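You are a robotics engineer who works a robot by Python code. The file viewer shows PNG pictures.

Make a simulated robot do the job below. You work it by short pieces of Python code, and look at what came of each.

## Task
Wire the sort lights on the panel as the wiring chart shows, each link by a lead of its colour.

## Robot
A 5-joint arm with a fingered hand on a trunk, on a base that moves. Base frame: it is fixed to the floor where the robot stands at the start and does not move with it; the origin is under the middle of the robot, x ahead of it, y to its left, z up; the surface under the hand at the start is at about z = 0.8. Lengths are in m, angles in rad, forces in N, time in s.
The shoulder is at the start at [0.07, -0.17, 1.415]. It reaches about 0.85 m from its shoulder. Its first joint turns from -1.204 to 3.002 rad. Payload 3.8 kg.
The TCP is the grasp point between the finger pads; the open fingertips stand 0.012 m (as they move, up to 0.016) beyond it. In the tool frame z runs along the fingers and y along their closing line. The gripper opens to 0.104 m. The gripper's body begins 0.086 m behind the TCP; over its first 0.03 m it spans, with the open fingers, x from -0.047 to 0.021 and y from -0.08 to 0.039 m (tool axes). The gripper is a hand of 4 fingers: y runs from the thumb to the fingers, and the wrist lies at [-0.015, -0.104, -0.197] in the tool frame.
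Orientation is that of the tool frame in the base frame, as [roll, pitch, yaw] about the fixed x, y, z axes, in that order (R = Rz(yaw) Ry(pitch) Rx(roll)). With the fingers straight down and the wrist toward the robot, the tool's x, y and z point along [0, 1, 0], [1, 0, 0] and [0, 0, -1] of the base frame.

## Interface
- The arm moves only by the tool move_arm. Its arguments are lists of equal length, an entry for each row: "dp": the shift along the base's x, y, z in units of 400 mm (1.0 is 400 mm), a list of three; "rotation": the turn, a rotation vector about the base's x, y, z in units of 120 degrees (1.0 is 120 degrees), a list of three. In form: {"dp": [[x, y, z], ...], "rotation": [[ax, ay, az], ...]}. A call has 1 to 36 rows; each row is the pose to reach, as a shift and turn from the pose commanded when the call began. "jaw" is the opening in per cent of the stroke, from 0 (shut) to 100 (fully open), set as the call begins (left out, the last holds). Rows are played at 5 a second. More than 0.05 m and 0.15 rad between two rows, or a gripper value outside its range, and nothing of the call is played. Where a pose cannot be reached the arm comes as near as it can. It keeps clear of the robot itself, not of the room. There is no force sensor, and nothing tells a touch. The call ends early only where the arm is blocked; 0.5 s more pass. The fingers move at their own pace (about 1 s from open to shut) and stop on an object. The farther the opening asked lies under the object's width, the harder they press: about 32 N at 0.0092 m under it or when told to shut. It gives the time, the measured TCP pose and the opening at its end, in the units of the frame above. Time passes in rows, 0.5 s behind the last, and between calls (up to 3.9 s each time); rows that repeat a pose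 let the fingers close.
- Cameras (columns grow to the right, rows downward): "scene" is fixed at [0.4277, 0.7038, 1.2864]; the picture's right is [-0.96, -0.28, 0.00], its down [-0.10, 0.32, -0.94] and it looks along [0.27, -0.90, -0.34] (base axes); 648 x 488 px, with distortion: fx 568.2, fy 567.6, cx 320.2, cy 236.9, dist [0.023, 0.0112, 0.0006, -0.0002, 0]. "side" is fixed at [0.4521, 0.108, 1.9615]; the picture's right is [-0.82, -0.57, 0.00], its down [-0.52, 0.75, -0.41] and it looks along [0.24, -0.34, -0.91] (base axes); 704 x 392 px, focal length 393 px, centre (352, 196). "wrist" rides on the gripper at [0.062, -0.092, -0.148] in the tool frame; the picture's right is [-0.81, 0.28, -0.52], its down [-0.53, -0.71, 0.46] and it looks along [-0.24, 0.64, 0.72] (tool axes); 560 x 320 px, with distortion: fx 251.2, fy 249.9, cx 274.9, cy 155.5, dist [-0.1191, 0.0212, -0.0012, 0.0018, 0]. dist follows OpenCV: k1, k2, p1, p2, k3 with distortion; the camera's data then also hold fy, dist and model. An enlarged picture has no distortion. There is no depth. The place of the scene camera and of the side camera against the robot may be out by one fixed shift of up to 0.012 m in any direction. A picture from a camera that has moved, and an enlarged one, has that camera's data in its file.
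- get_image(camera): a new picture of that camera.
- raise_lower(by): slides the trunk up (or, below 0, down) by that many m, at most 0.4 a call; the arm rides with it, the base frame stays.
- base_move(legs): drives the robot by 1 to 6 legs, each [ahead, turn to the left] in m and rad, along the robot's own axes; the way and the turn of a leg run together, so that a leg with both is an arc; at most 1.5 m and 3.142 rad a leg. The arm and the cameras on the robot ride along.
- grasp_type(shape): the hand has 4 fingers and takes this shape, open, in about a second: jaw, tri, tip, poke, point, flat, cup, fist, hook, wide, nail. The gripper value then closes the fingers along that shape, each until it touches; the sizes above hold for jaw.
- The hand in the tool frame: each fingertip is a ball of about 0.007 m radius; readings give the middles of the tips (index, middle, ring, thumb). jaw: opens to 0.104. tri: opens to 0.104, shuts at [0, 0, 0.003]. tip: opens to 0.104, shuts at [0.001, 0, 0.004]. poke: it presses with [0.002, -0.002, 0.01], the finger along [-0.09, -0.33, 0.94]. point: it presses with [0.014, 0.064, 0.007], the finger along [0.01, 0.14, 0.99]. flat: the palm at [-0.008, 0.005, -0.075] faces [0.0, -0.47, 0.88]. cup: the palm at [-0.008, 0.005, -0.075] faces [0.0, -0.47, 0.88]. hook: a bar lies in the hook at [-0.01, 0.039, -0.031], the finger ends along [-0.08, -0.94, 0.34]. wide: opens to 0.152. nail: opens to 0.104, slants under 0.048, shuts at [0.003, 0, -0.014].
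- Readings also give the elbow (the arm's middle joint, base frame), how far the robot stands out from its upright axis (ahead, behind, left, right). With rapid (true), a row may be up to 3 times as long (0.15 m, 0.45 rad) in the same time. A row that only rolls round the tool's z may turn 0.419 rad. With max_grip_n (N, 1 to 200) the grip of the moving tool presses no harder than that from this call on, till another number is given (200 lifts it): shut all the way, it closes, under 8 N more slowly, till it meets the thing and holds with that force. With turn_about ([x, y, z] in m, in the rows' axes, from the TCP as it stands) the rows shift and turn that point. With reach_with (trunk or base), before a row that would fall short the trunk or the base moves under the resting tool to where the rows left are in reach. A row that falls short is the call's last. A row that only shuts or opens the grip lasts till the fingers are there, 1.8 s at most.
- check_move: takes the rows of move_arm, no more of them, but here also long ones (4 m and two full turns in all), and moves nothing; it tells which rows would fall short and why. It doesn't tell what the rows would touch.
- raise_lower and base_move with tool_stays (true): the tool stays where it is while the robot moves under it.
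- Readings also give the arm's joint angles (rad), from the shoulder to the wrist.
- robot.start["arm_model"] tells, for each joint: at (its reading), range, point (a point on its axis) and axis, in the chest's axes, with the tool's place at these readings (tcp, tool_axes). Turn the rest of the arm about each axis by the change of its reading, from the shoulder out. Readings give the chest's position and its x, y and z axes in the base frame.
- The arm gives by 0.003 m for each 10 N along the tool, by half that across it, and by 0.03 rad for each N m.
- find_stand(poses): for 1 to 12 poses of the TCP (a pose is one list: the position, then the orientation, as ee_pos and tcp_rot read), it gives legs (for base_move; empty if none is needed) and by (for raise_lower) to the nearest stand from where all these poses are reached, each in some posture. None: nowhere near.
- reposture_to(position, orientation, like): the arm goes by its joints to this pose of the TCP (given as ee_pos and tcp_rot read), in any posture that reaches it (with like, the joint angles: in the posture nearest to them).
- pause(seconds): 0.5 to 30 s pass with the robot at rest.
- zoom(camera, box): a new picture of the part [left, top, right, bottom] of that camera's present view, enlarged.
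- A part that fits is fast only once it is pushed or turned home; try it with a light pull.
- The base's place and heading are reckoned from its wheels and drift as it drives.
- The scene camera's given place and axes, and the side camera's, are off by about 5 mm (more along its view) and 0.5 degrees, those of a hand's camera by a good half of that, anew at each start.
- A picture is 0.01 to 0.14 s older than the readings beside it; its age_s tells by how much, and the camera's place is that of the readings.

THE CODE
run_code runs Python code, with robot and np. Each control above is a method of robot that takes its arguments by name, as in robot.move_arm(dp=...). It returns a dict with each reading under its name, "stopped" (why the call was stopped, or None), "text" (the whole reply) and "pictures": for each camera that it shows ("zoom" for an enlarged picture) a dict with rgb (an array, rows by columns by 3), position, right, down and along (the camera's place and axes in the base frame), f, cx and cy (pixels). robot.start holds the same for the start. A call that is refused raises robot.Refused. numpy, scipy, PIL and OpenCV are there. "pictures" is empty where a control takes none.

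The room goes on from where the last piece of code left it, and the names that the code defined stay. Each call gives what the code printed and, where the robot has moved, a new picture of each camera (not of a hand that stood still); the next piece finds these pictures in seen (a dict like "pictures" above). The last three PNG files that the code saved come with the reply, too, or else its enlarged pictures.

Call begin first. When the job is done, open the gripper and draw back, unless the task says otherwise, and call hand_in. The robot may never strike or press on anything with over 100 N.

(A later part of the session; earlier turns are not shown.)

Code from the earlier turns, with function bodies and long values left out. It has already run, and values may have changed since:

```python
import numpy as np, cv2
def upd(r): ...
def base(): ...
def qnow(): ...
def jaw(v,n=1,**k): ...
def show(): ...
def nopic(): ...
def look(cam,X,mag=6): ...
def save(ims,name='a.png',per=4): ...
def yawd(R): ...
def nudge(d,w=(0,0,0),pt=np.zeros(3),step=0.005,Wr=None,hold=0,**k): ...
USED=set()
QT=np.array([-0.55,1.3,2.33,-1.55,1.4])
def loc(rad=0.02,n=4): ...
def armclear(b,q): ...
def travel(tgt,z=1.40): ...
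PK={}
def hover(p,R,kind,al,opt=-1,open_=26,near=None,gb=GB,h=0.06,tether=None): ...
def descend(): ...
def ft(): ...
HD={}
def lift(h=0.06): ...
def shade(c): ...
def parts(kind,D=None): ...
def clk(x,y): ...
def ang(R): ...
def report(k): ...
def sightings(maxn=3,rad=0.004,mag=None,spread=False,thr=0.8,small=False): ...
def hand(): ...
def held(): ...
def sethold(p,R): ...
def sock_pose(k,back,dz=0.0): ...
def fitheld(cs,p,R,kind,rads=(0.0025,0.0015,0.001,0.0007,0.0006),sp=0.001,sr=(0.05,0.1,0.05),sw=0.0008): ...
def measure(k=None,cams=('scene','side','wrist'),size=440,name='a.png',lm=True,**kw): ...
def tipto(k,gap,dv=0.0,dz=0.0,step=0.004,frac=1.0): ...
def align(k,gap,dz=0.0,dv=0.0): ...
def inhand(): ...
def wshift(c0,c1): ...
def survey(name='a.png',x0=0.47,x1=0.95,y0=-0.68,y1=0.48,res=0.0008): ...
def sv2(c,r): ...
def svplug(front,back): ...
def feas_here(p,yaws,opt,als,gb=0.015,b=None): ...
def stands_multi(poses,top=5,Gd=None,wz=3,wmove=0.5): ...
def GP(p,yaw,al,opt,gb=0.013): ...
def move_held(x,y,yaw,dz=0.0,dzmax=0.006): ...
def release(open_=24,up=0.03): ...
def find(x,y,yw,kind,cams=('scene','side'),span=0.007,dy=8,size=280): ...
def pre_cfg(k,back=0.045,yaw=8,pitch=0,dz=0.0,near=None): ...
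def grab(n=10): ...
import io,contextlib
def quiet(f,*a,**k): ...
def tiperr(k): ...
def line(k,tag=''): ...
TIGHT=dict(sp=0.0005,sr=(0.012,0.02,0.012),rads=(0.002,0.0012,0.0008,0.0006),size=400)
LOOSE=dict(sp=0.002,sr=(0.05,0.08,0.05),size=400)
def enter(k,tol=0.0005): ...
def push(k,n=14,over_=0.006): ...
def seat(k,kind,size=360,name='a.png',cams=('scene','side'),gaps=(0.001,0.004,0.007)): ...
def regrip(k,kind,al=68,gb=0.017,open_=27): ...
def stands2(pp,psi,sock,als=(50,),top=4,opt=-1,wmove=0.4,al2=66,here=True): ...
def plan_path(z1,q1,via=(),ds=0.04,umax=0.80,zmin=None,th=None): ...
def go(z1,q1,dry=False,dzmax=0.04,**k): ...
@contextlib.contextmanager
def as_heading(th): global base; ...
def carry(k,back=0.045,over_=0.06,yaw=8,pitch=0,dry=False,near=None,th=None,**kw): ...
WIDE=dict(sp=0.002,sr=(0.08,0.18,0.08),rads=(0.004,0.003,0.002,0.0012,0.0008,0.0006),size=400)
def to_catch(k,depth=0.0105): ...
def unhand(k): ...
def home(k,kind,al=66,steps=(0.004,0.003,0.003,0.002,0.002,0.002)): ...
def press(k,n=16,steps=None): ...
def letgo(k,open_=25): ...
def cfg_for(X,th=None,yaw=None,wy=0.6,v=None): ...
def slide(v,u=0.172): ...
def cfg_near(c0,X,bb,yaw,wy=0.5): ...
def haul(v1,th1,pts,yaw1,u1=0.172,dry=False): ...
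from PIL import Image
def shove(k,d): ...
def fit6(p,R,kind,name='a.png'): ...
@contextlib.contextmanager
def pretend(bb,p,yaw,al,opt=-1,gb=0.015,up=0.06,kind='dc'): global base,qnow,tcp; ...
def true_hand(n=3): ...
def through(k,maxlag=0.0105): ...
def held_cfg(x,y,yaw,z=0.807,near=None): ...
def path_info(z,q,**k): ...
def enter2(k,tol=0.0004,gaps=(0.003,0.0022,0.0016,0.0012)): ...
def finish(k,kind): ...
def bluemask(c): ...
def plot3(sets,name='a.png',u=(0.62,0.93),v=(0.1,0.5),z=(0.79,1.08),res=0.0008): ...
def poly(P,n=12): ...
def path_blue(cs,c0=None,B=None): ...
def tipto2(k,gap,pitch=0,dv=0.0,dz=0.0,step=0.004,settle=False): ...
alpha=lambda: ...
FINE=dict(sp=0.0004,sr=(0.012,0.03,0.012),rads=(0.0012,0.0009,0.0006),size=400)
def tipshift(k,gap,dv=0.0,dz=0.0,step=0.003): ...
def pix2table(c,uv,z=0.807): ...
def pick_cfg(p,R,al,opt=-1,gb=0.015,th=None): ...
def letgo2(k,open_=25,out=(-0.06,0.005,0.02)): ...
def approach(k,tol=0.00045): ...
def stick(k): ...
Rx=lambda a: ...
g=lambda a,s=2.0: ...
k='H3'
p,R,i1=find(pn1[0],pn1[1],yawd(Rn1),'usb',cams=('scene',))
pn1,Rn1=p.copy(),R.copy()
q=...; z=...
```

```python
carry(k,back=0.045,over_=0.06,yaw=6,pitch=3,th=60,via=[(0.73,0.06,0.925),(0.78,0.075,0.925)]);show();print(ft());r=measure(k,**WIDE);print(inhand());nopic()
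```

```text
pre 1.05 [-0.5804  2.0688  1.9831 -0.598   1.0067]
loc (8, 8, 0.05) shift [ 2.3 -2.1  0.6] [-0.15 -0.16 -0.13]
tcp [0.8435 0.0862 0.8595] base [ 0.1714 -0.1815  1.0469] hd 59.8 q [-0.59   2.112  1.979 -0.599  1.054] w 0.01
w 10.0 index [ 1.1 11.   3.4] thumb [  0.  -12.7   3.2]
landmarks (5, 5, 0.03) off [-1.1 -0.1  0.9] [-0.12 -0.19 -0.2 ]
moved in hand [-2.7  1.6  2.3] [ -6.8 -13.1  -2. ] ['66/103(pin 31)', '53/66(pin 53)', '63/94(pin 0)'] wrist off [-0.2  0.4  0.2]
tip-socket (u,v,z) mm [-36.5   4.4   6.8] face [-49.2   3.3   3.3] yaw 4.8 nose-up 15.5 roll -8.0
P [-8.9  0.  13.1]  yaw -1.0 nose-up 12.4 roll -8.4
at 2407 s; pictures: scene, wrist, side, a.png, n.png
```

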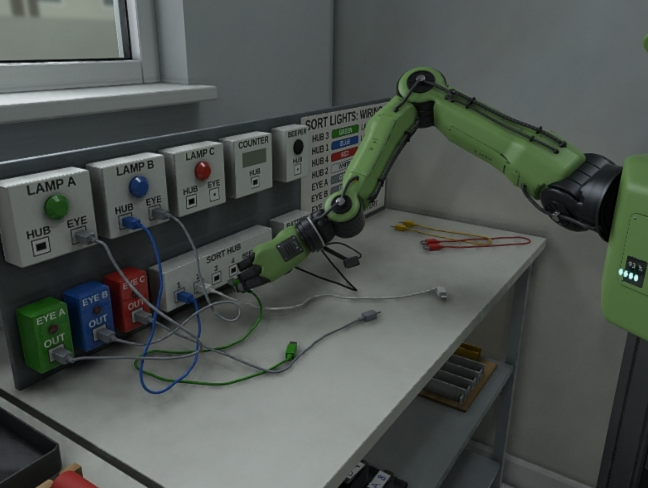

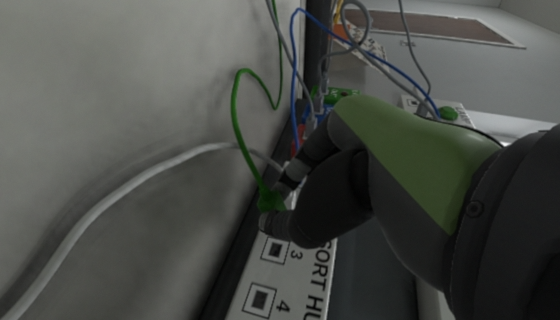

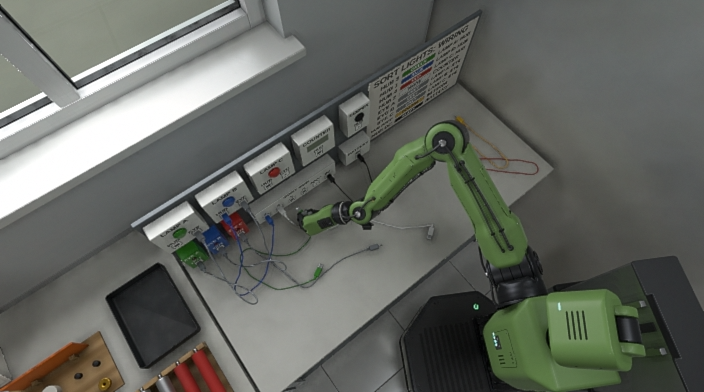

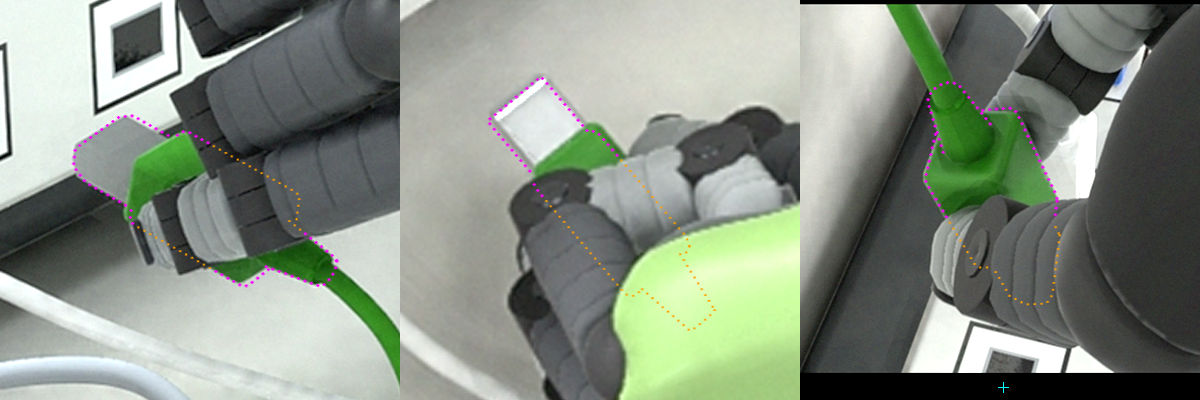

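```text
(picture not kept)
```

```python
r=measure(k,**LOOSE);print(inhand());ok=approach(k,0.0004);print(ok,armclear(base(),qnow()),alpha(),ft());nopic()
```

```text
landmarks (5, 5, 0.03) off [-1.1 -0.1  0.9] [-0.12 -0.19 -0.2 ]
moved in hand [ 0.1 -0.1  0.1] [1.  0.1 0.3] ['65/106(pin 32)', '50/63(pin 50)', '68/94(pin 0)'] wrist off [-0.4  0.5  0.3]
tip-socket (u,v,z) mm [-36.6   4.5   6.9] face [-49.3   3.4   3.4] yaw 4.9 nose-up 15.5 roll -6.9
P [-9.  -0.  13.1]  yaw -1.0 nose-up 12.3 roll -7.4
aligned tip [-11.5  -1.8  -1.8] face -24.7 yaw -0.4 nose-up 1.9 roll 3.1 | [ 0.4 -0.5  0. ] [ 1.1 -0.4 -0.7] ['70/101(pin 10)', '2/6(pin 2)', '70/93(pin 0)']  LM
8 tip [-7.2  0.5  0.6] face -20.4 yaw 1.0 nose-up 2.6 roll 3.5 | [0.1 0.1 0.5] [ 1.  -0.8  0.9] ['76/96(pin 16)', '5/14(pin 5)', '65/90(pin 0)']  LM
near tip [-5.1 -0.1 -0.1] face -18.3 yaw 1.2 nose-up 2.0 roll 3.5 | [-0.2  0.2 -0.2] [0.2 0.5 0.2] ['74/103(pin 15)', '2/2(pin 2)', '63/92(pin 0)']  LM
True [0.02  0.177 0.103 0.084] 40.76976129094027 w 10.0 index [ 1.5 12.4  4.1] thumb [ -0.7 -13.3   3.5]
at 2412 s; pictures: scene, wrist, side, a.png, n.png
```

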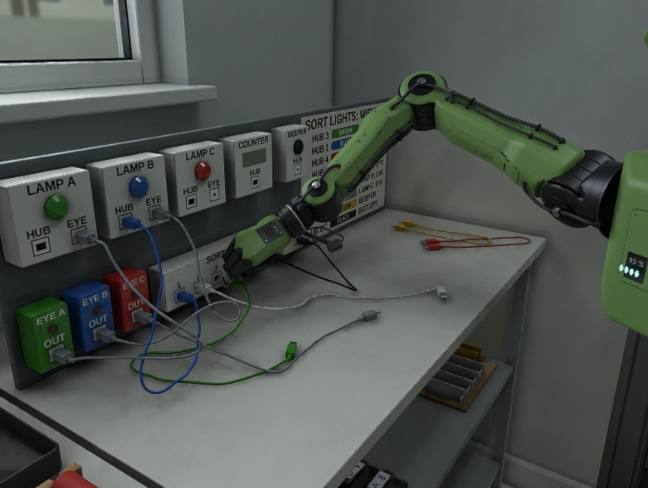

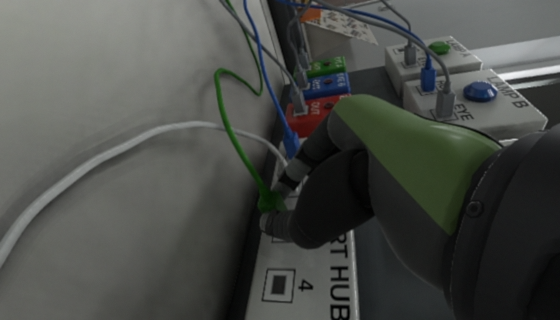

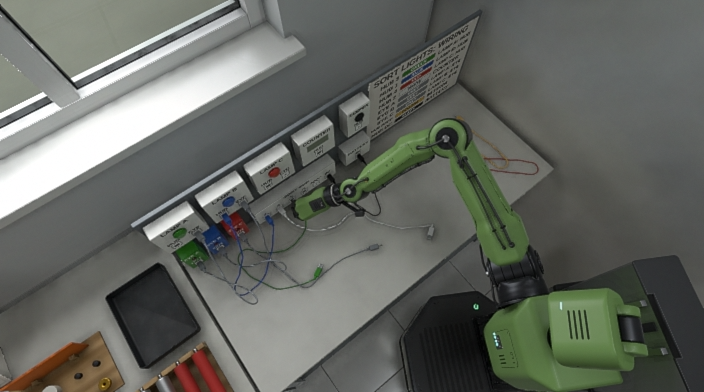

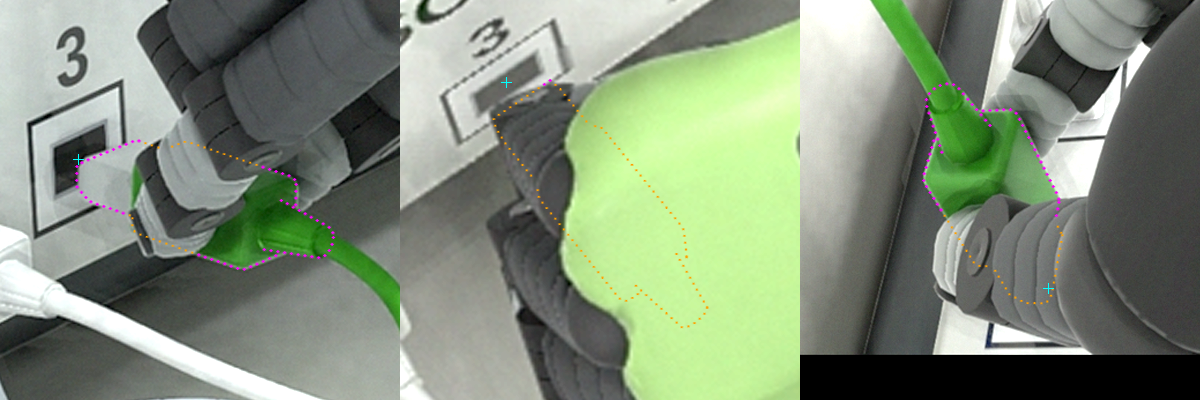

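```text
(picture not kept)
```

```python
tipto(k,0.0042);quiet(measure,k,**TIGHT);line(k,'sq')
for gap in(0.003,0.002):
    e=tiperr(k)
    if abs(e[1])<0.0004 and abs(e[2])<0.0006: break
    tipshift(k,gap);quiet(measure,k,**FINE);line(k,'near')
e=tiperr(k)
if abs(e[1])<0.0007 and abs(e[2])<0.0009:
    ok=stick(k);print(ok)
nopic()
```

```text
sq tip [-5.   0.1 -0.8] face -18.2 yaw 0.9 nose-up 1.9 roll 3.9 | [ 0.2  0.  -0. ] [0.5 0.1 0.2] ['79/104(pin 20)', '5/9(pin 5)', '71/91(pin 0)']  LM
near tip [-2.7 -0.1 -0. ] face -15.9 yaw 0.8 nose-up 1.7 roll 4.0 | [-0.1  0.1 -0.1] [ 0.1  0.2 -0. ] ['82/109(pin 21)', '1/3(pin 1)', '71/90(pin 0)']  LM
entered tip [ 2.3  0.2 -0.3] face -10.9 yaw -0.8 nose-up 0.8 roll 3.0 | [-0.7 -0.4 -0.5] [-0.2  0.6 -1.6] ['72/85(pin 4)', '0/0(pin 0)', '69/94(pin 0)']  LM
w 10.0 index [ 0.1 11.2  4.3] thumb [  0.9 -13.2   3. ]
True
at 2415 s; pictures: scene, wrist, side, a.png, n.png
```

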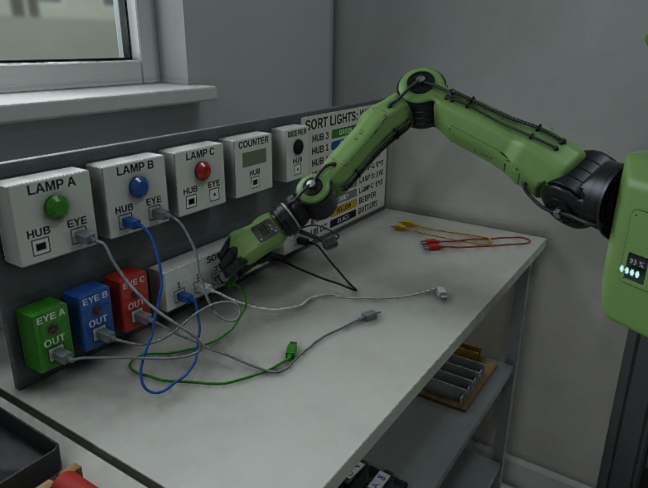

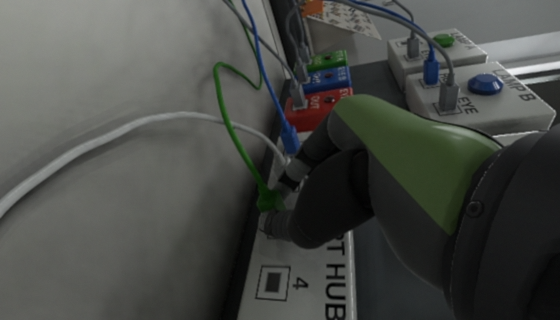

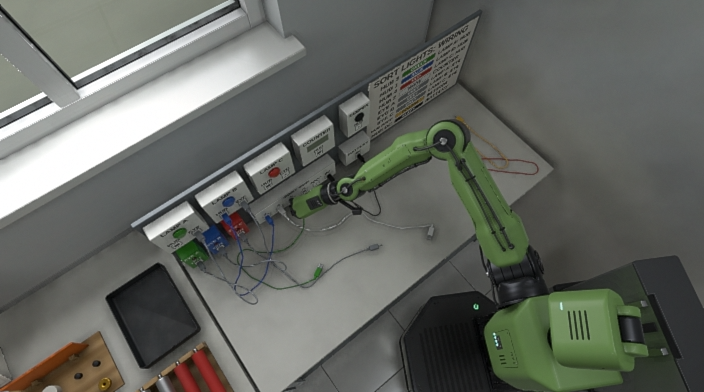

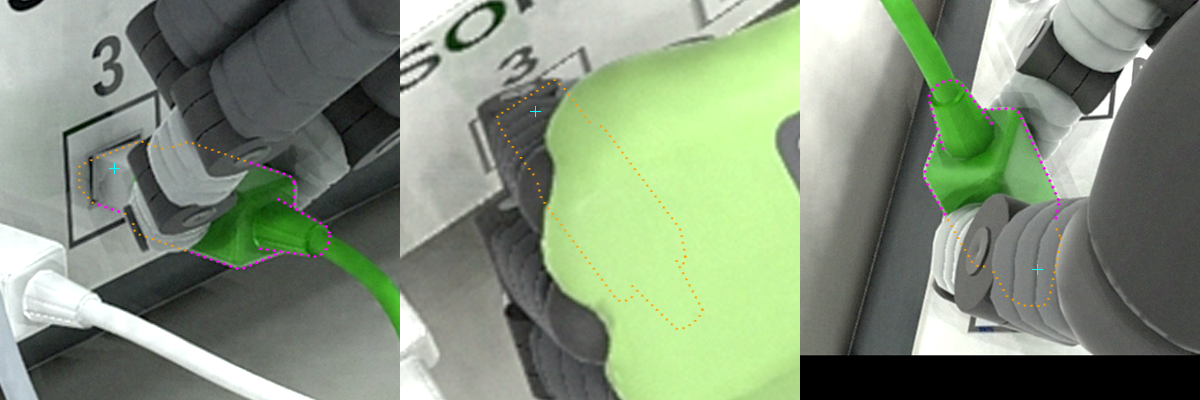

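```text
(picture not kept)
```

```python
def to_stop(k,maxlag=0.0055,n=6):
    for i in range(n):
        shove(k,0.002);e=tiperr(k)
        if e[0]>0.008 or HD['cmd']-e[0]>maxlag: break
    return tiperr(k)[0]
d=to_stop(k);print(d,armclear(base(),qnow()))
if d>0.0055:
    jaw(23,4);nudge([-0.012,0,0.012],step=0.006);lift(0.02);USED.add(k);r=seat(k,'usb',cams=('scene','wrist'))
nopic()
```

```text
cmd 6.5 tip [ 2.2  0.1 -0.4] face -11.0 yaw -1.1 nose-up 0.3 roll 4.0 | [-0.6 -0.2 -0.3] [ 1.   0.3 -0.4] ['75/81(pin 2)', '0/0(pin 0)', '69/95(pin 0)']  LM
    w 10.1 index [ 0.1 11.2  4.3] thumb [  0.9 -13.2   3. ]
cmd 8.5 tip [ 2.2  0.2 -0.4] face -11.0 yaw -0.9 nose-up 0.2 roll 4.3 | [-0.5  0.2 -0. ] [0.4 0.  0.1] ['79/82(pin 3)', '0/0(pin 0)', '74/94(pin 0)']  LM
    w 10.6 index [ 0.1 11.2  4.3] thumb [  0.9 -13.2   3. ]
0.002231564685657772 [0.012 0.18  0.1   0.076]
at 2416 s; pictures: scene, wrist, side, a.png, n.png
```

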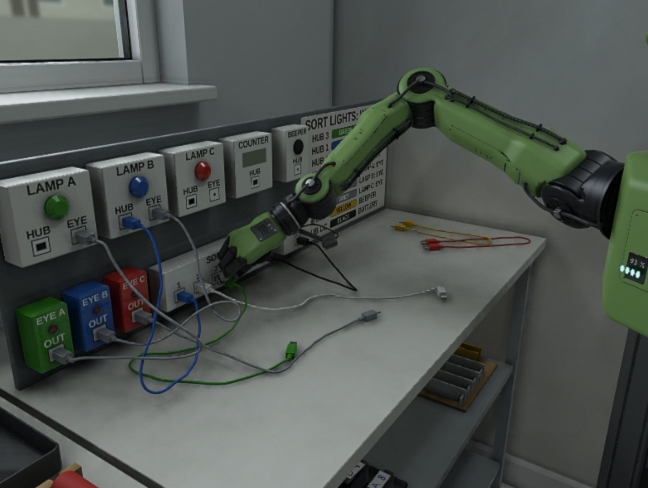

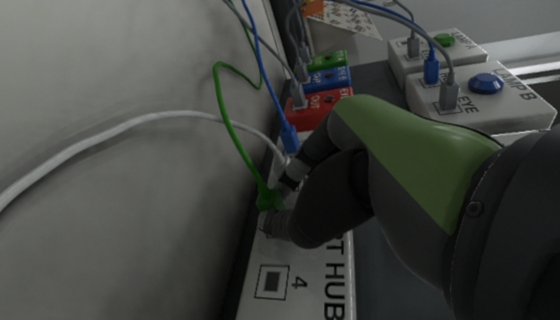

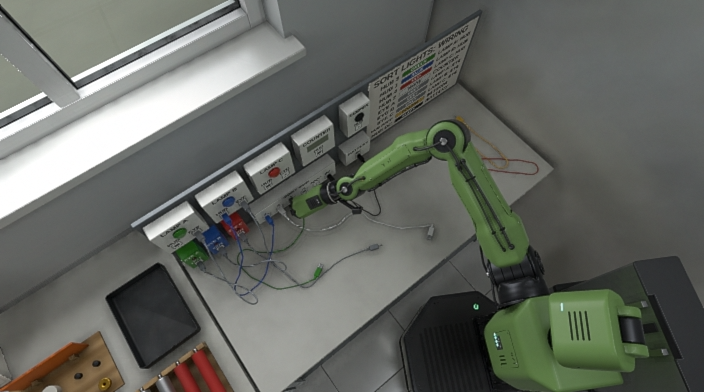

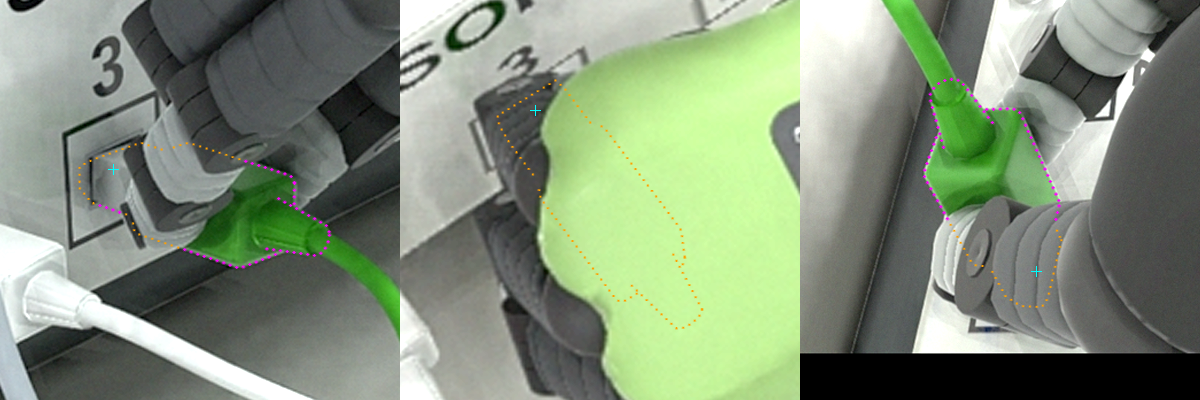

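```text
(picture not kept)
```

```python
nudge([-0.012,0.0005,-0.0003],pt=HD['P'],step=0.002);quiet(measure,k,**LOOSE);line(k,'out');print(inhand())
align(k,0.005);quiet(measure,k,**TIGHT);line(k,'aligned');print(inhand(),base(),qnow(),ft());nopic()
```

```text
out tip [-4.4 -0.1  1.2] face -17.6 yaw -0.1 nose-up 1.6 roll 4.5 | [1.4 0.2 0.9] [-1.  -0.8  0.7] ['70/106(pin 14)', '1/1(pin 1)', '66/93(pin 0)']  LM
P [-9.  -0.2 12.8]  yaw -1.7 nose-up 12.7 roll -4.2
aligned tip [-5.5 -2.4  0. ] face -18.7 yaw -0.8 nose-up 0.7 roll 1.8 | [ 0.1 -0.5  0.2] [ 0.9 -0.3 -1.1] ['77/98(pin 17)', '0/0(pin 0)', '75/93(pin 0)']  LM
P [-9.3 -0.6 12.7]  yaw -2.8 nose-up 13.0 roll -3.0 [ 0.1731 -0.1811  1.0443  1.0701] [-0.642  2.107  1.751 -0.265  1.306] w 10.6 index [ 1.  11.7  4.1] thumb [  0.3 -13.5   3.6]
at 2422 s; pictures: scene, wrist, side, a.png, n.png
```

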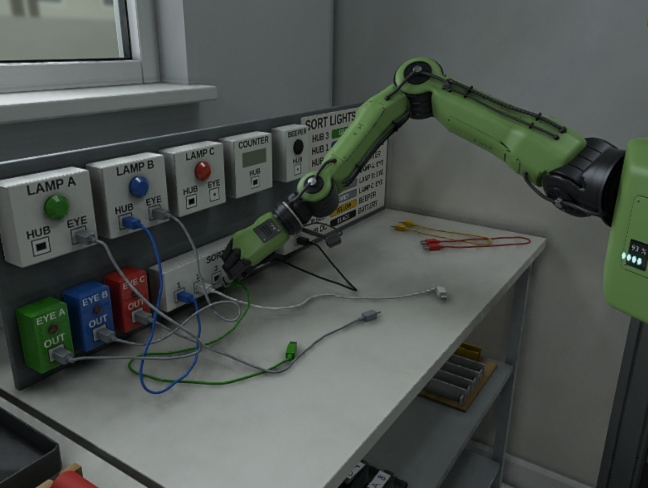

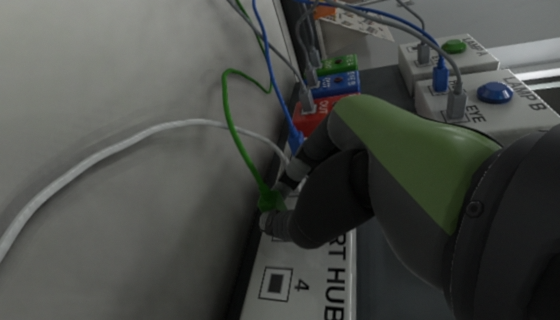

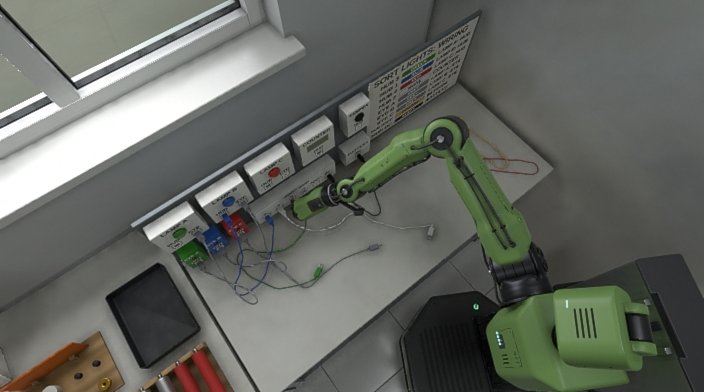

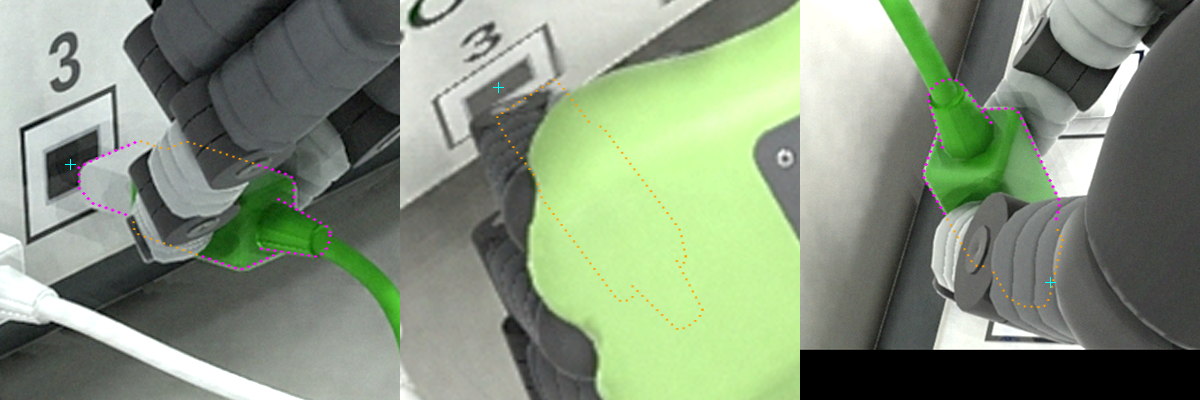

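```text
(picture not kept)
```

```python
quiet(measure,k,**TIGHT);line(k,'again');align(k,0.005);quiet(measure,k,**TIGHT);line(k,'aligned');print(inhand())
for gap in(0.004,0.003,0.002):
    tipshift(k,gap);quiet(measure,k,**FINE);line(k,'near');e=tiperr(k)
    if abs(e[1])<0.0004 and abs(e[2])<0.0005: break
if abs(e[1])<0.0007 and abs(e[2])<0.0009:
    ok=stick(k);print(ok);shove(k,0.002)
nopic()
```

```text
again tip [-5.5 -2.5 -0. ] face -18.7 yaw -1.0 nose-up 0.7 roll 2.4 | [-0.  -0.1 -0. ] [ 0.6  0.  -0.2] ['83/96(pin 20)', '1/2(pin 1)', '76/92(pin 0)']  LM
aligned tip [-5.   1.4  0.6] face -18.2 yaw 0.4 nose-up 0.5 roll 1.8 | [ 0.  0. -0.] [ 0.5 -0.  -0.1] ['78/98(pin 18)', '2/5(pin 2)', '81/93(pin 0)']  LM
P [-9.3 -0.7 12.8]  yaw -3.0 nose-up 13.0 roll -1.9
near tip [-3.9 -0.3 -0.2] face -17.1 yaw 0.2 nose-up 0.3 roll 2.3 | [-0. -0. -0.] [ 0.4  0.1 -0.1] ['84/96(pin 22)', '0/0(pin 0)', '83/94(pin 0)']  LM
entered tip [ 2.8  0.2 -0.4] face -10.4 yaw -0.4 nose-up 2.6 roll 1.1 | [-0.6  0.1  0.3] [-0.6 -2.4 -0.4] ['65/78(pin 0)', '0/0(pin 0)', '78/97(pin 0)']  LM
w 10.7 index [ 1.  11.7  4.1] thumb [  0.9 -13.2   2.8]
True
cmd 6.5 tip [ 3.8  0.3 -0.5] face -9.4 yaw 1.2 nose-up -0.4 roll 1.2 | [-0.   0.6 -0.8] [0.3 2.9 1.6] ['66/81(pin 3)', '0/0(pin 0)', '75/93(pin 0)']  LM
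    w 10.7 index [ 1.  11.7  4.1] thumb [  0.9 -13.2   2.8]
at 2426 s; pictures: scene, wrist, side, a.png, n.png
```

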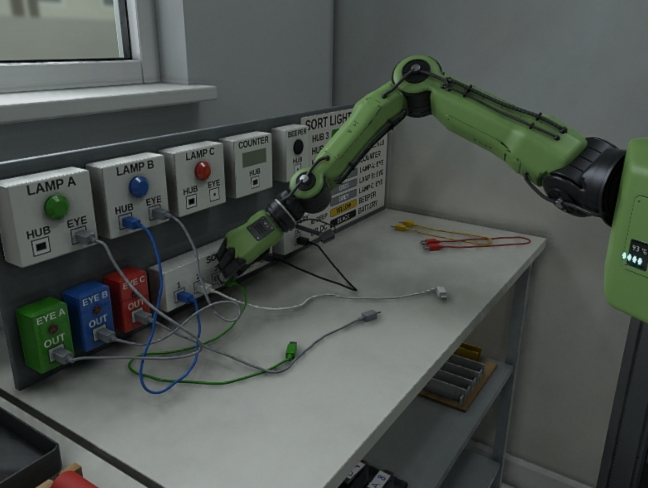

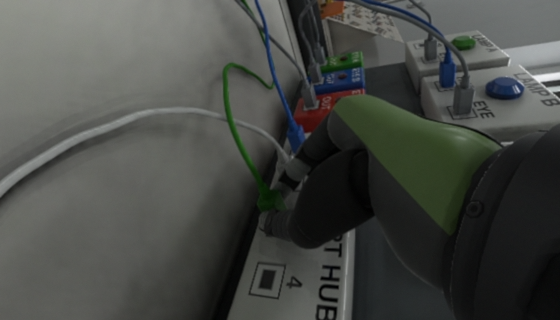

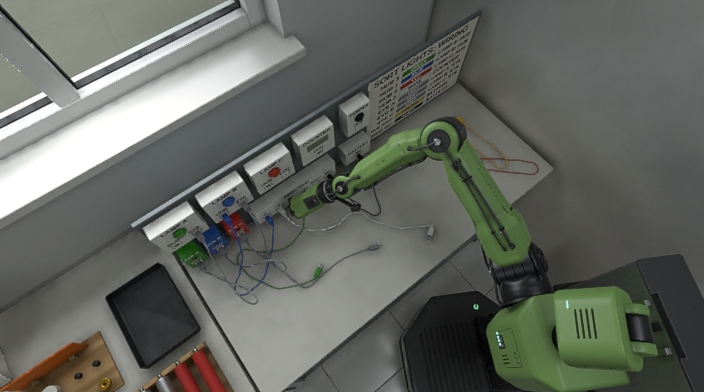

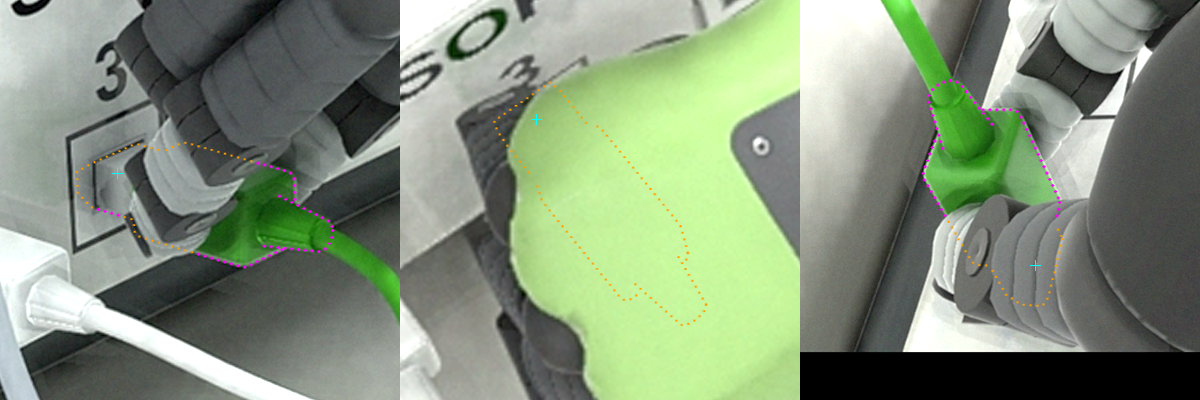

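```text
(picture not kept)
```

```python
d=to_stop(k,0.006);print(d,armclear(base(),qnow()))
if d>0.0058:
    jaw(23,4);nudge([-0.012,0,0.012],step=0.006);lift(0.02);USED.add(k);r=seat(k,'usb',cams=('scene','wrist'))
nopic()
```

```text
cmd 8.5 tip [ 6.   0.  -0.3] face -7.2 yaw 0.3 nose-up -0.2 roll 1.2 | [-0.2 -0.4  0.1] [ 0.4 -0.1 -1. ] ['65/78(pin 1)', '0/0(pin 0)', '76/95(pin 0)']  LM
    w 10.7 index [ 1.  11.7  4.1] thumb [  0.9 -13.2   2.8]
cmd 10.5 tip [ 6.5  0.  -0.3] face -6.7 yaw 0.7 nose-up -0.9 roll 1.5 | [ 0.1  0.4 -0.3] [0.4 0.5 0.4] ['63/76(pin 2)', '0/0(pin 0)', '75/95(pin 0)']  LM
    w 10.7 index [ 1.  11.7  4.1] thumb [  0.9 -13.2   2.8]
cmd 12.5 tip [ 7.1  0.2 -0.5] face -6.1 yaw 1.8 nose-up -0.1 roll 1.2 | [-0.4  0.2  0.4] [-0.1 -0.8  1.1] ['65/78(pin 1)', '0/0(pin 0)', '72/95(pin 0)']  LM
    w 10.7 index [ 1.  11.7  4.1] thumb [  0.8 -11.9   2.9]
cmd 14.5 tip [ 7.9  0.3 -0.1] face -5.3 yaw 0.4 nose-up -0.1 roll 2.0 | [-0.3 -0.2  0.2] [ 1.  -0.3 -1.3] ['55/75(pin 0)', '0/0(pin 0)', '82/97(pin 0)']  LM
    w 10.5 index [ 1.  11.7  4.1] thumb [  0.8 -11.9   2.9]
0.007891617034070597 [0.005 0.184 0.091 0.063]
H3 face [-5.1 -0.2 -0.3] yaw 0.7 nose-up 0.4 roll 0.4 ['107/121(pin 2)', '103/119(pin 4)']
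at 2433 s; pictures: scene, wrist, side, a.png, n.png
```

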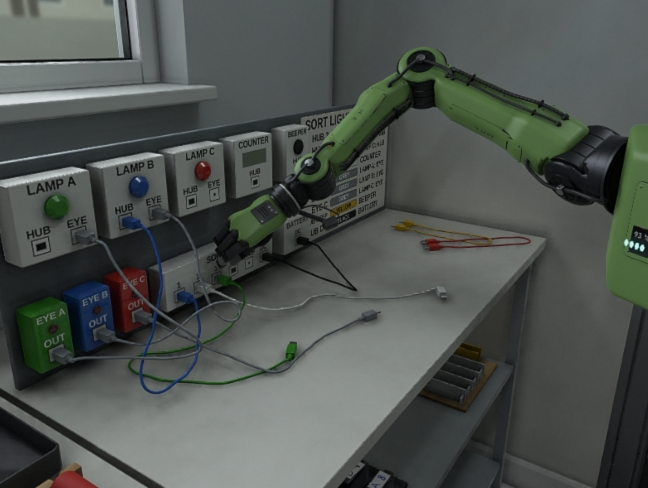

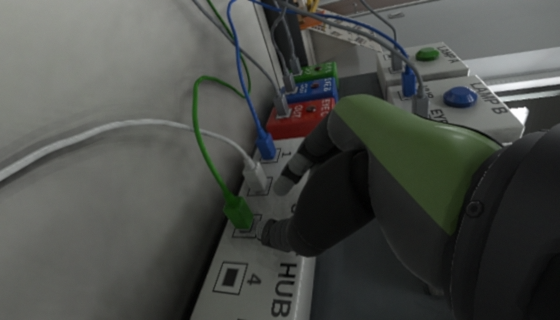

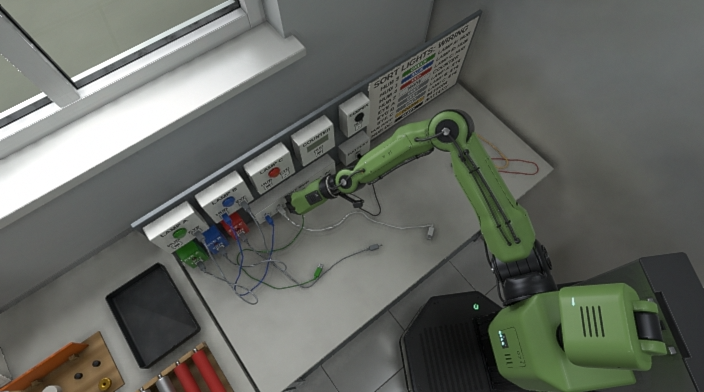

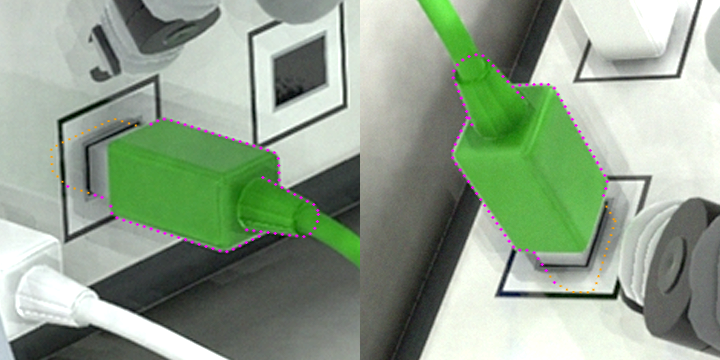

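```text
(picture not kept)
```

```python
ok=home(k,'usb');print(ok);letgo(k,23);r=seat(k,'usb',cams=('scene',));show();nopic()
```

```text
regrip cfg 0.999 [-0.6043  2.1953  1.9503 -0.7962  1.049 ] [0.032 0.169 0.143 0.096] drift 0.6
landmarks (6, 6, 0.04) [-0.2  1.  -0.2]
down (array([-0.1,  0.8, -0.7]), array([0.01, 0.17, 0.15]))
w 8.4 index [ 4.1 10.4  5.4] thumb [  1.2 -12.5   3.5]
held tip [ 9.8  0.3 -0.4] face -3.4 yaw 1.2 nose-up -3.4 roll 1.3 | [ 1.2  1.1 -1.5] [1.3 3.6 1.5] ['22/33(pin 3)', '30/46(pin 0)']  LM
face/lag -1.5/3.1 -0.3/4.8 -0.1/7.6 -0.5/11.0 -3.4/16.0 -0.2/14.7
end tip [13.  -0.3  0.4] face -0.1 yaw -0.4 nose-up 2.7 roll -0.1 | [-1.1 -0.5 -0.6] [-0.7  1.6 -0.9] ['9/17(pin 0)', '69/83(pin 0)']  LM
w 9.9 index [2.6 8.4 3.9] thumb [  2.1 -15.3   3. ]
True
H3 face [-0.5 -0.1 -0.2] yaw 0.8 nose-up 2.0 roll -1.5 ['106/117(pin 2)']
tcp [0.8559 0.062  0.9078] base [ 0.1716 -0.1808  1.0289] hd 59.8 q [-0.419  1.96   2.108 -0.885  0.764] w 0.0254
at 2457 s; pictures: scene, wrist, side, a.png, n.png
```

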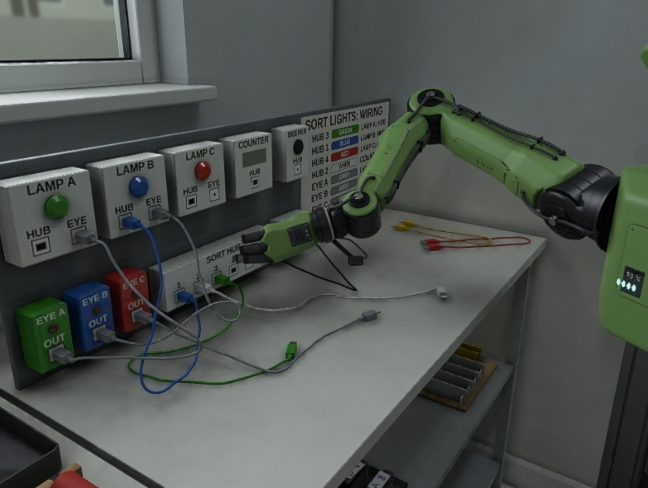

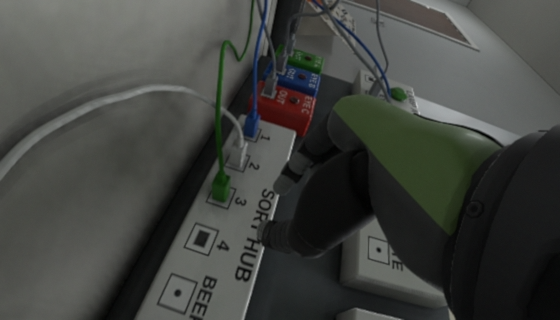

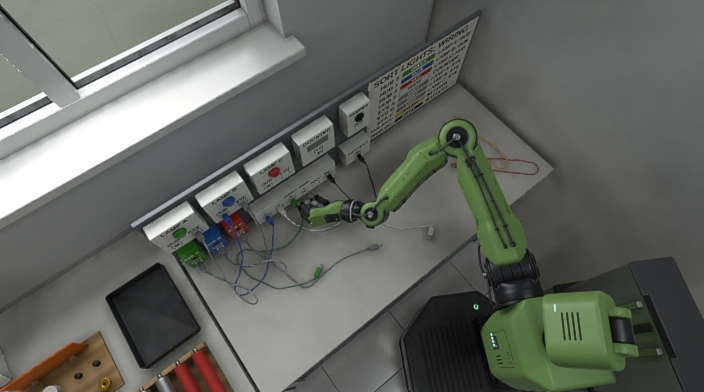

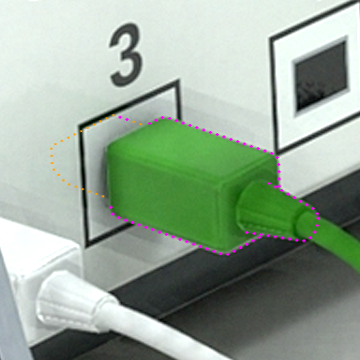

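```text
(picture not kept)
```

```python
nudge([-0.04,-0.01,0.04],step=0.015);go(1.47,QT);loc(0.01);upd(robot.base_move(legs=[[0,float(np.radians(120)-base()[2])]]));show();survey('sv.png',0.48,0.92,-0.69,-0.1,0.0005)
X=np.array([0.63,-0.55,0.805]);a=look('scene',X,12)['rgb'];b_=look('side',X,12)['rgb'];Image.fromarray(np.vstack([g(a,1.7)[100:400],g(b_,1.7)[:,28:676]])).save('a.png');nopic()
```

```text
loc (12, 12, 0.05) shift [-0.4  0.5  0.1] [-0.28  0.08 -0.17]
tcp [0.3991 0.3644 1.1482] base [ 0.1721 -0.179   1.4709] hd 119.4 q [-0.555  1.302  2.327 -1.541  1.403] w 0.0254
at 2491 s; pictures: scene, wrist, side, sv.png, a.png, n.png
```

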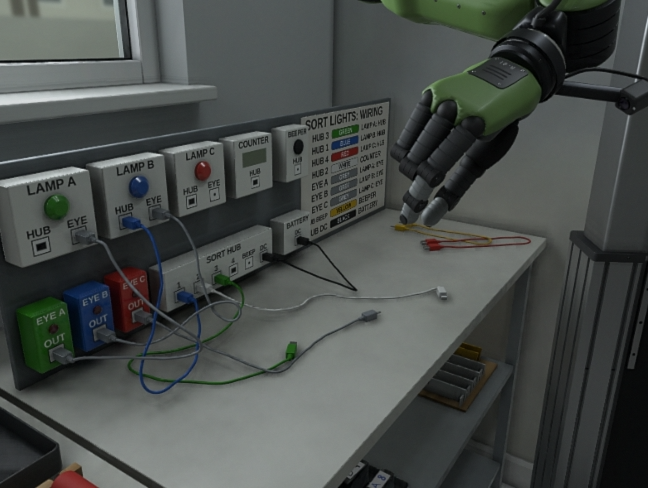

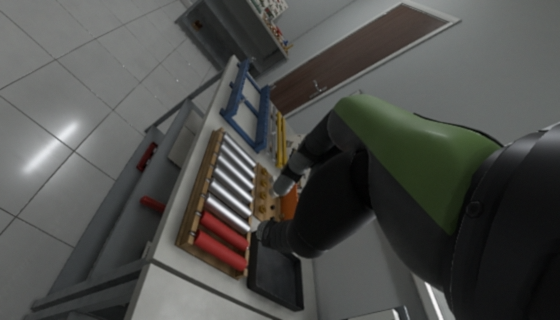

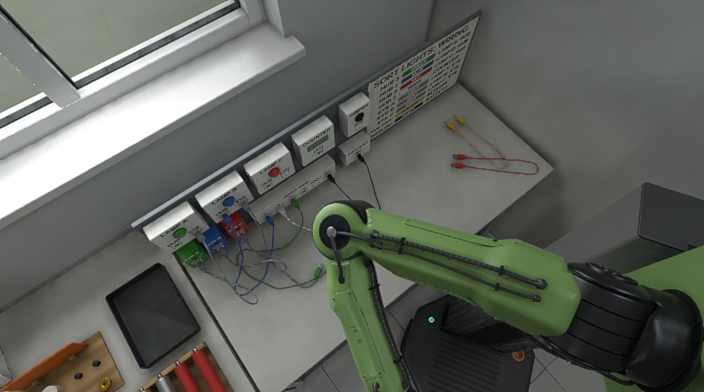

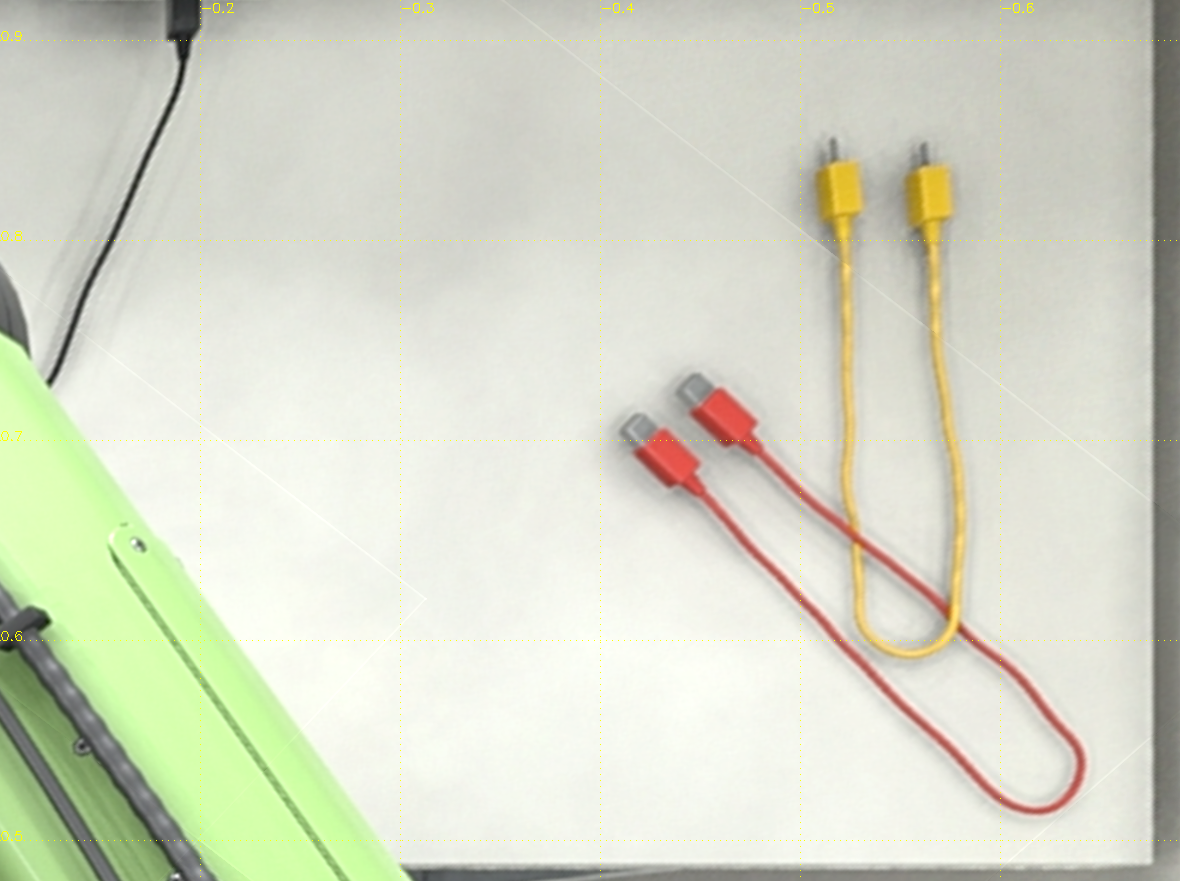

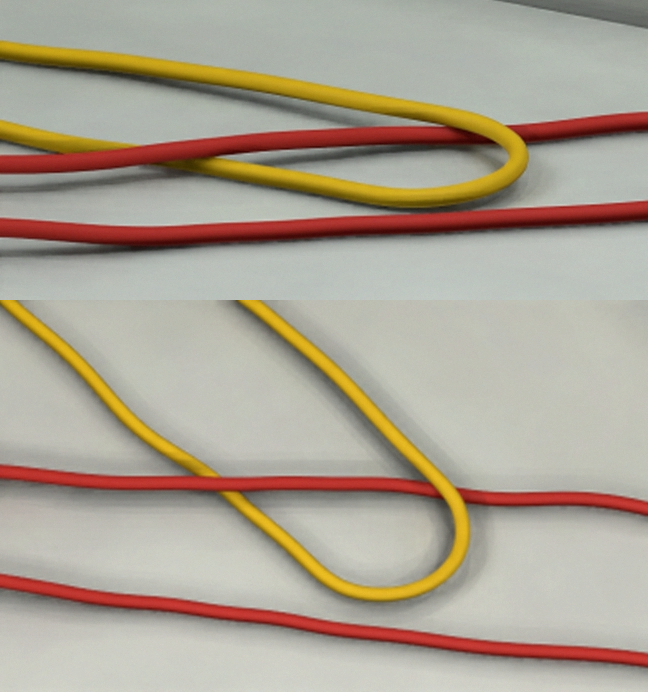

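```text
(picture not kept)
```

```python
P4={}
ims=[]
for nm,f_,b_,kind in(('rA',(648,444),(686,480),'usb'),('rB',(705,402),(743,438),'usb'),('y1',(837,167),(841,218),'jack'),('y2',(927,172),(931,223),'jack')):
    x,y,yw=svplug(f_,b_);p,R,i1=find(x,y,yw,kind,span=0.008);P4[nm]=(p.copy(),R.copy());ims+=i1
save(ims,'a.png',4)
for nm,(p,R) in P4.items():
    print('=====',nm)
    for opt,al,gb in((-1,50,0.015),(-1,20,0.013),(-1,0,0.013),(1,0,0.013),(1,15,0.013),(1,35,0.013)):
        with contextlib.redirect_stdout(io.StringIO()) as s_: stands_multi([[GP(p,yawd(R),al,opt,gb)]])
        print(opt,al,' | '.join(s_.getvalue().split('\n')[:3]))
nopic()
```

```text
plug [ 0.6996 -0.4237  0.807 ] 45.5 [0.92, 0.86]
plug [ 0.7197 -0.4519  0.807 ] 46.4 [0.66, 0.82]
plug [ 0.8364 -0.5176  0.807 ] 6.2 [0.94, 0.73]
plug [ 0.8343 -0.5626  0.807 ] 5.0 [0.53, 0.6]
===== rA
-1 50 0.58 stand 0.18 -0.33 70 [['1.37a m0.26 e0.85']] | 0.60 stand 0.14 -0.30 65 [['1.33a m0.26 e0.83']] | 0.61 stand 0.18 -0.36 70 [['1.38a m0.27 e0.95']]
-1 20 0.94 stand 0.14 -0.24 20 [['1.09b m0.27 e1.48']] | 0.94 stand 0.10 -0.18 20 [['1.04b m0.26 e1.16']] | 0.94 stand 0.10 -0.27 25 [['1.07b m0.31 e1.38']]
-1 0 1.41 stand 0.10 -0.33 30 [['1.06b m0.19 e1.28']] | 1.54 stand 0.14 -0.36 30 [['1.08b m0.18 e1.51']] | 1.58 stand 0.18 -0.36 30 [['1.13b m0.17 e1.65']]
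1 0 0.64 stand 0.18 -0.21 50 [['1.43a m0.53 e1.49']] | 0.65 stand 0.18 -0.27 55 [['1.42a m0.53 e1.57']] | 0.66 stand 0.18 -0.18 45 [['1.42a m0.57 e1.48']]
1 15 0.55 stand 0.10 -0.36 80 [['1.43a m0.25 e1.33']] | 0.55 stand 0.10 -0.33 75 [['1.41a m0.26 e1.41']] | 0.58 stand 0.10 -0.36 75 [['1.42a m0.34 e1.39']]
1 35 0.72 stand 0.14 0.06 65 [['1.05b m0.27 e1.19']] | 0.72 stand 0.10 0.06 65 [['1.11b m0.29 e0.99']] | 0.79 stand 0.18 0.09 60 [['1.08b m0.26 e1.16']]
===== rB
-1 50 
-1 20 0.94 stand 0.14 -0.24 20 [['1.07b m0.26 e1.33']] | 0.94 stand 0.10 -0.27 25 [['1.04b m0.30 e1.22']] | 0.94 stand 0.14 -0.18 15 [['1.00b m0.29 e1.15']]
-1 0 1.64 stand 0.14 -0.36 30 [['1.09b m0.17 e1.37']] | 1.71 stand 0.10 -0.33 30 [['1.05b m0.16 e1.13']] | 1.82 stand 0.10 -0.36 30 [['0.99b m0.15 e1.16']]
1 0 0.70 stand 0.18 -0.27 50 [['1.43a m0.62 e1.48']] | 0.71 stand 0.18 -0.24 45 [['1.42a m0.66 e1.48']] | 0.71 stand 0.18 -0.33 55 [['1.42a m0.63 e1.55']]
1 15 0.55 stand 0.10 -0.33 75 [['1.42a m0.26 e1.29']] | 0.58 stand 0.10 -0.36 80 [['1.43a m0.25 e1.22']] | 0.59 stand 0.10 -0.27 65 [['1.39a m0.25 e1.35']]
1 35 0.66 stand 0.10 -0.09 80 [['1.09b m0.22 e1.36']] | 0.69 stand 0.14 0.03 65 [['1.08b m0.30 e1.09']] | 0.70 stand 0.10 0.03 65 [['1.10b m0.33 e0.91']]
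===== y1
-1 50 
-1 20 0.66 stand 0.18 -0.36 65 [['1.33a m0.26 e0.84']] | 0.70 stand 0.14 -0.36 60 [['1.28a m0.25 e0.88']] | 0.75 stand 0.14 -0.33 60 [['1.27a m0.25 e0.77']]
-1 0 0.89 stand 0.14 -0.33 35 [['1.02b m0.27 e0.89']] | 0.92 stand 0.14 -0.36 35 [['1.02b m0.30 e0.97']] | 0.93 stand 0.14 -0.30 35 [['1.02b m0.25 e0.78']]
1 0 0.79 stand 0.18 -0.18 30 [['1.35a m0.65 e0.85']] | 0.80 stand 0.18 -0.24 35 [['1.37a m0.62 e0.87']] | 0.81 stand 0.14 -0.24 35 [['1.31a m0.54 e0.85']]
1 15 0.74 stand 0.18 -0.18 35 [['1.41a m0.78 e0.82']] | 0.75 stand 0.18 -0.24 40 [['1.41a m0.82 e0.92']] | 0.77 stand 0.18 -0.21 35 [['1.39a m0.86 e0.99']]
1 35 0.68 stand 0.10 -0.27 55 [['1.37a m0.25 e0.89']] | 0.68 stand 0.14 -0.18 45 [['1.36a m0.30 e1.04']] | 0.68 stand 0.10 -0.21 50 [['1.37a m0.35 e0.80']]
===== y2
-1 50 
-1 20 
-1 0 
1 0 0.83 stand 0.18 -0.18 25 [['1.30a m0.58 e0.92']] | 0.84 stand 0.18 -0.24 30 [['1.34a m0.57 e0.94']] | 0.85 stand 0.14 -0.24 30 [['1.26a m0.45 e0.95']]
1 15 0.78 stand 0.18 -0.27 40 [['1.42a m0.81 e0.84']] | 0.80 stand 0.18 -0.24 35 [['1.40a m0.88 e0.92']] | 0.80 stand 0.18 -0.33 45 [['1.42a m0.72 e0.92']]
1 35 0.68 stand 0.14 -0.18 45 [['1.37a m0.32 e0.84']] | 0.69 stand 0.14 -0.21 45 [['1.36a m0.29 e0.98']] | 0.71 stand 0.18 -0.18 40 [['1.35a m0.25 e1.18']]
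at 2491 s; pictures: a.png, n.png
```

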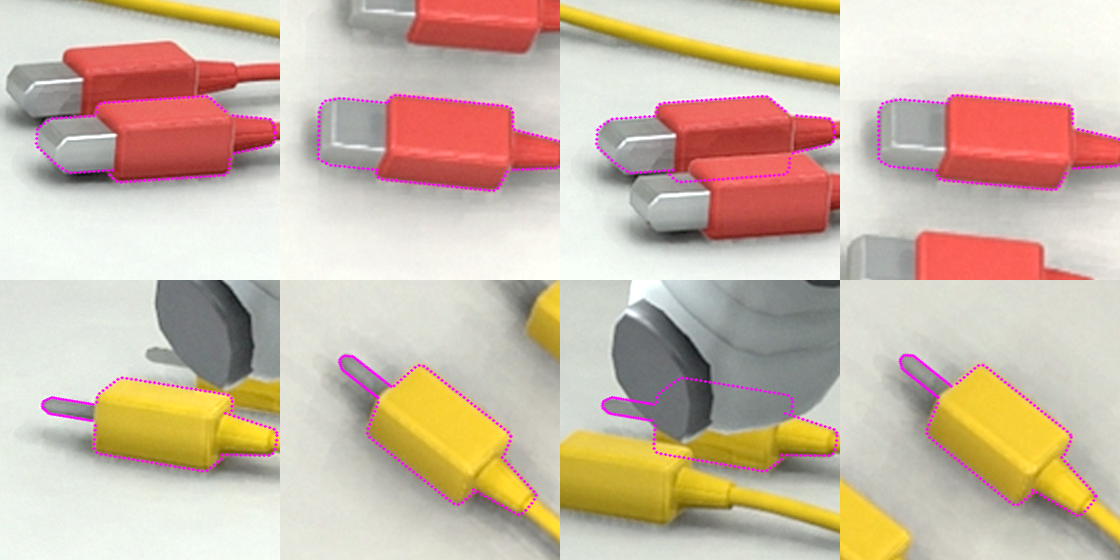

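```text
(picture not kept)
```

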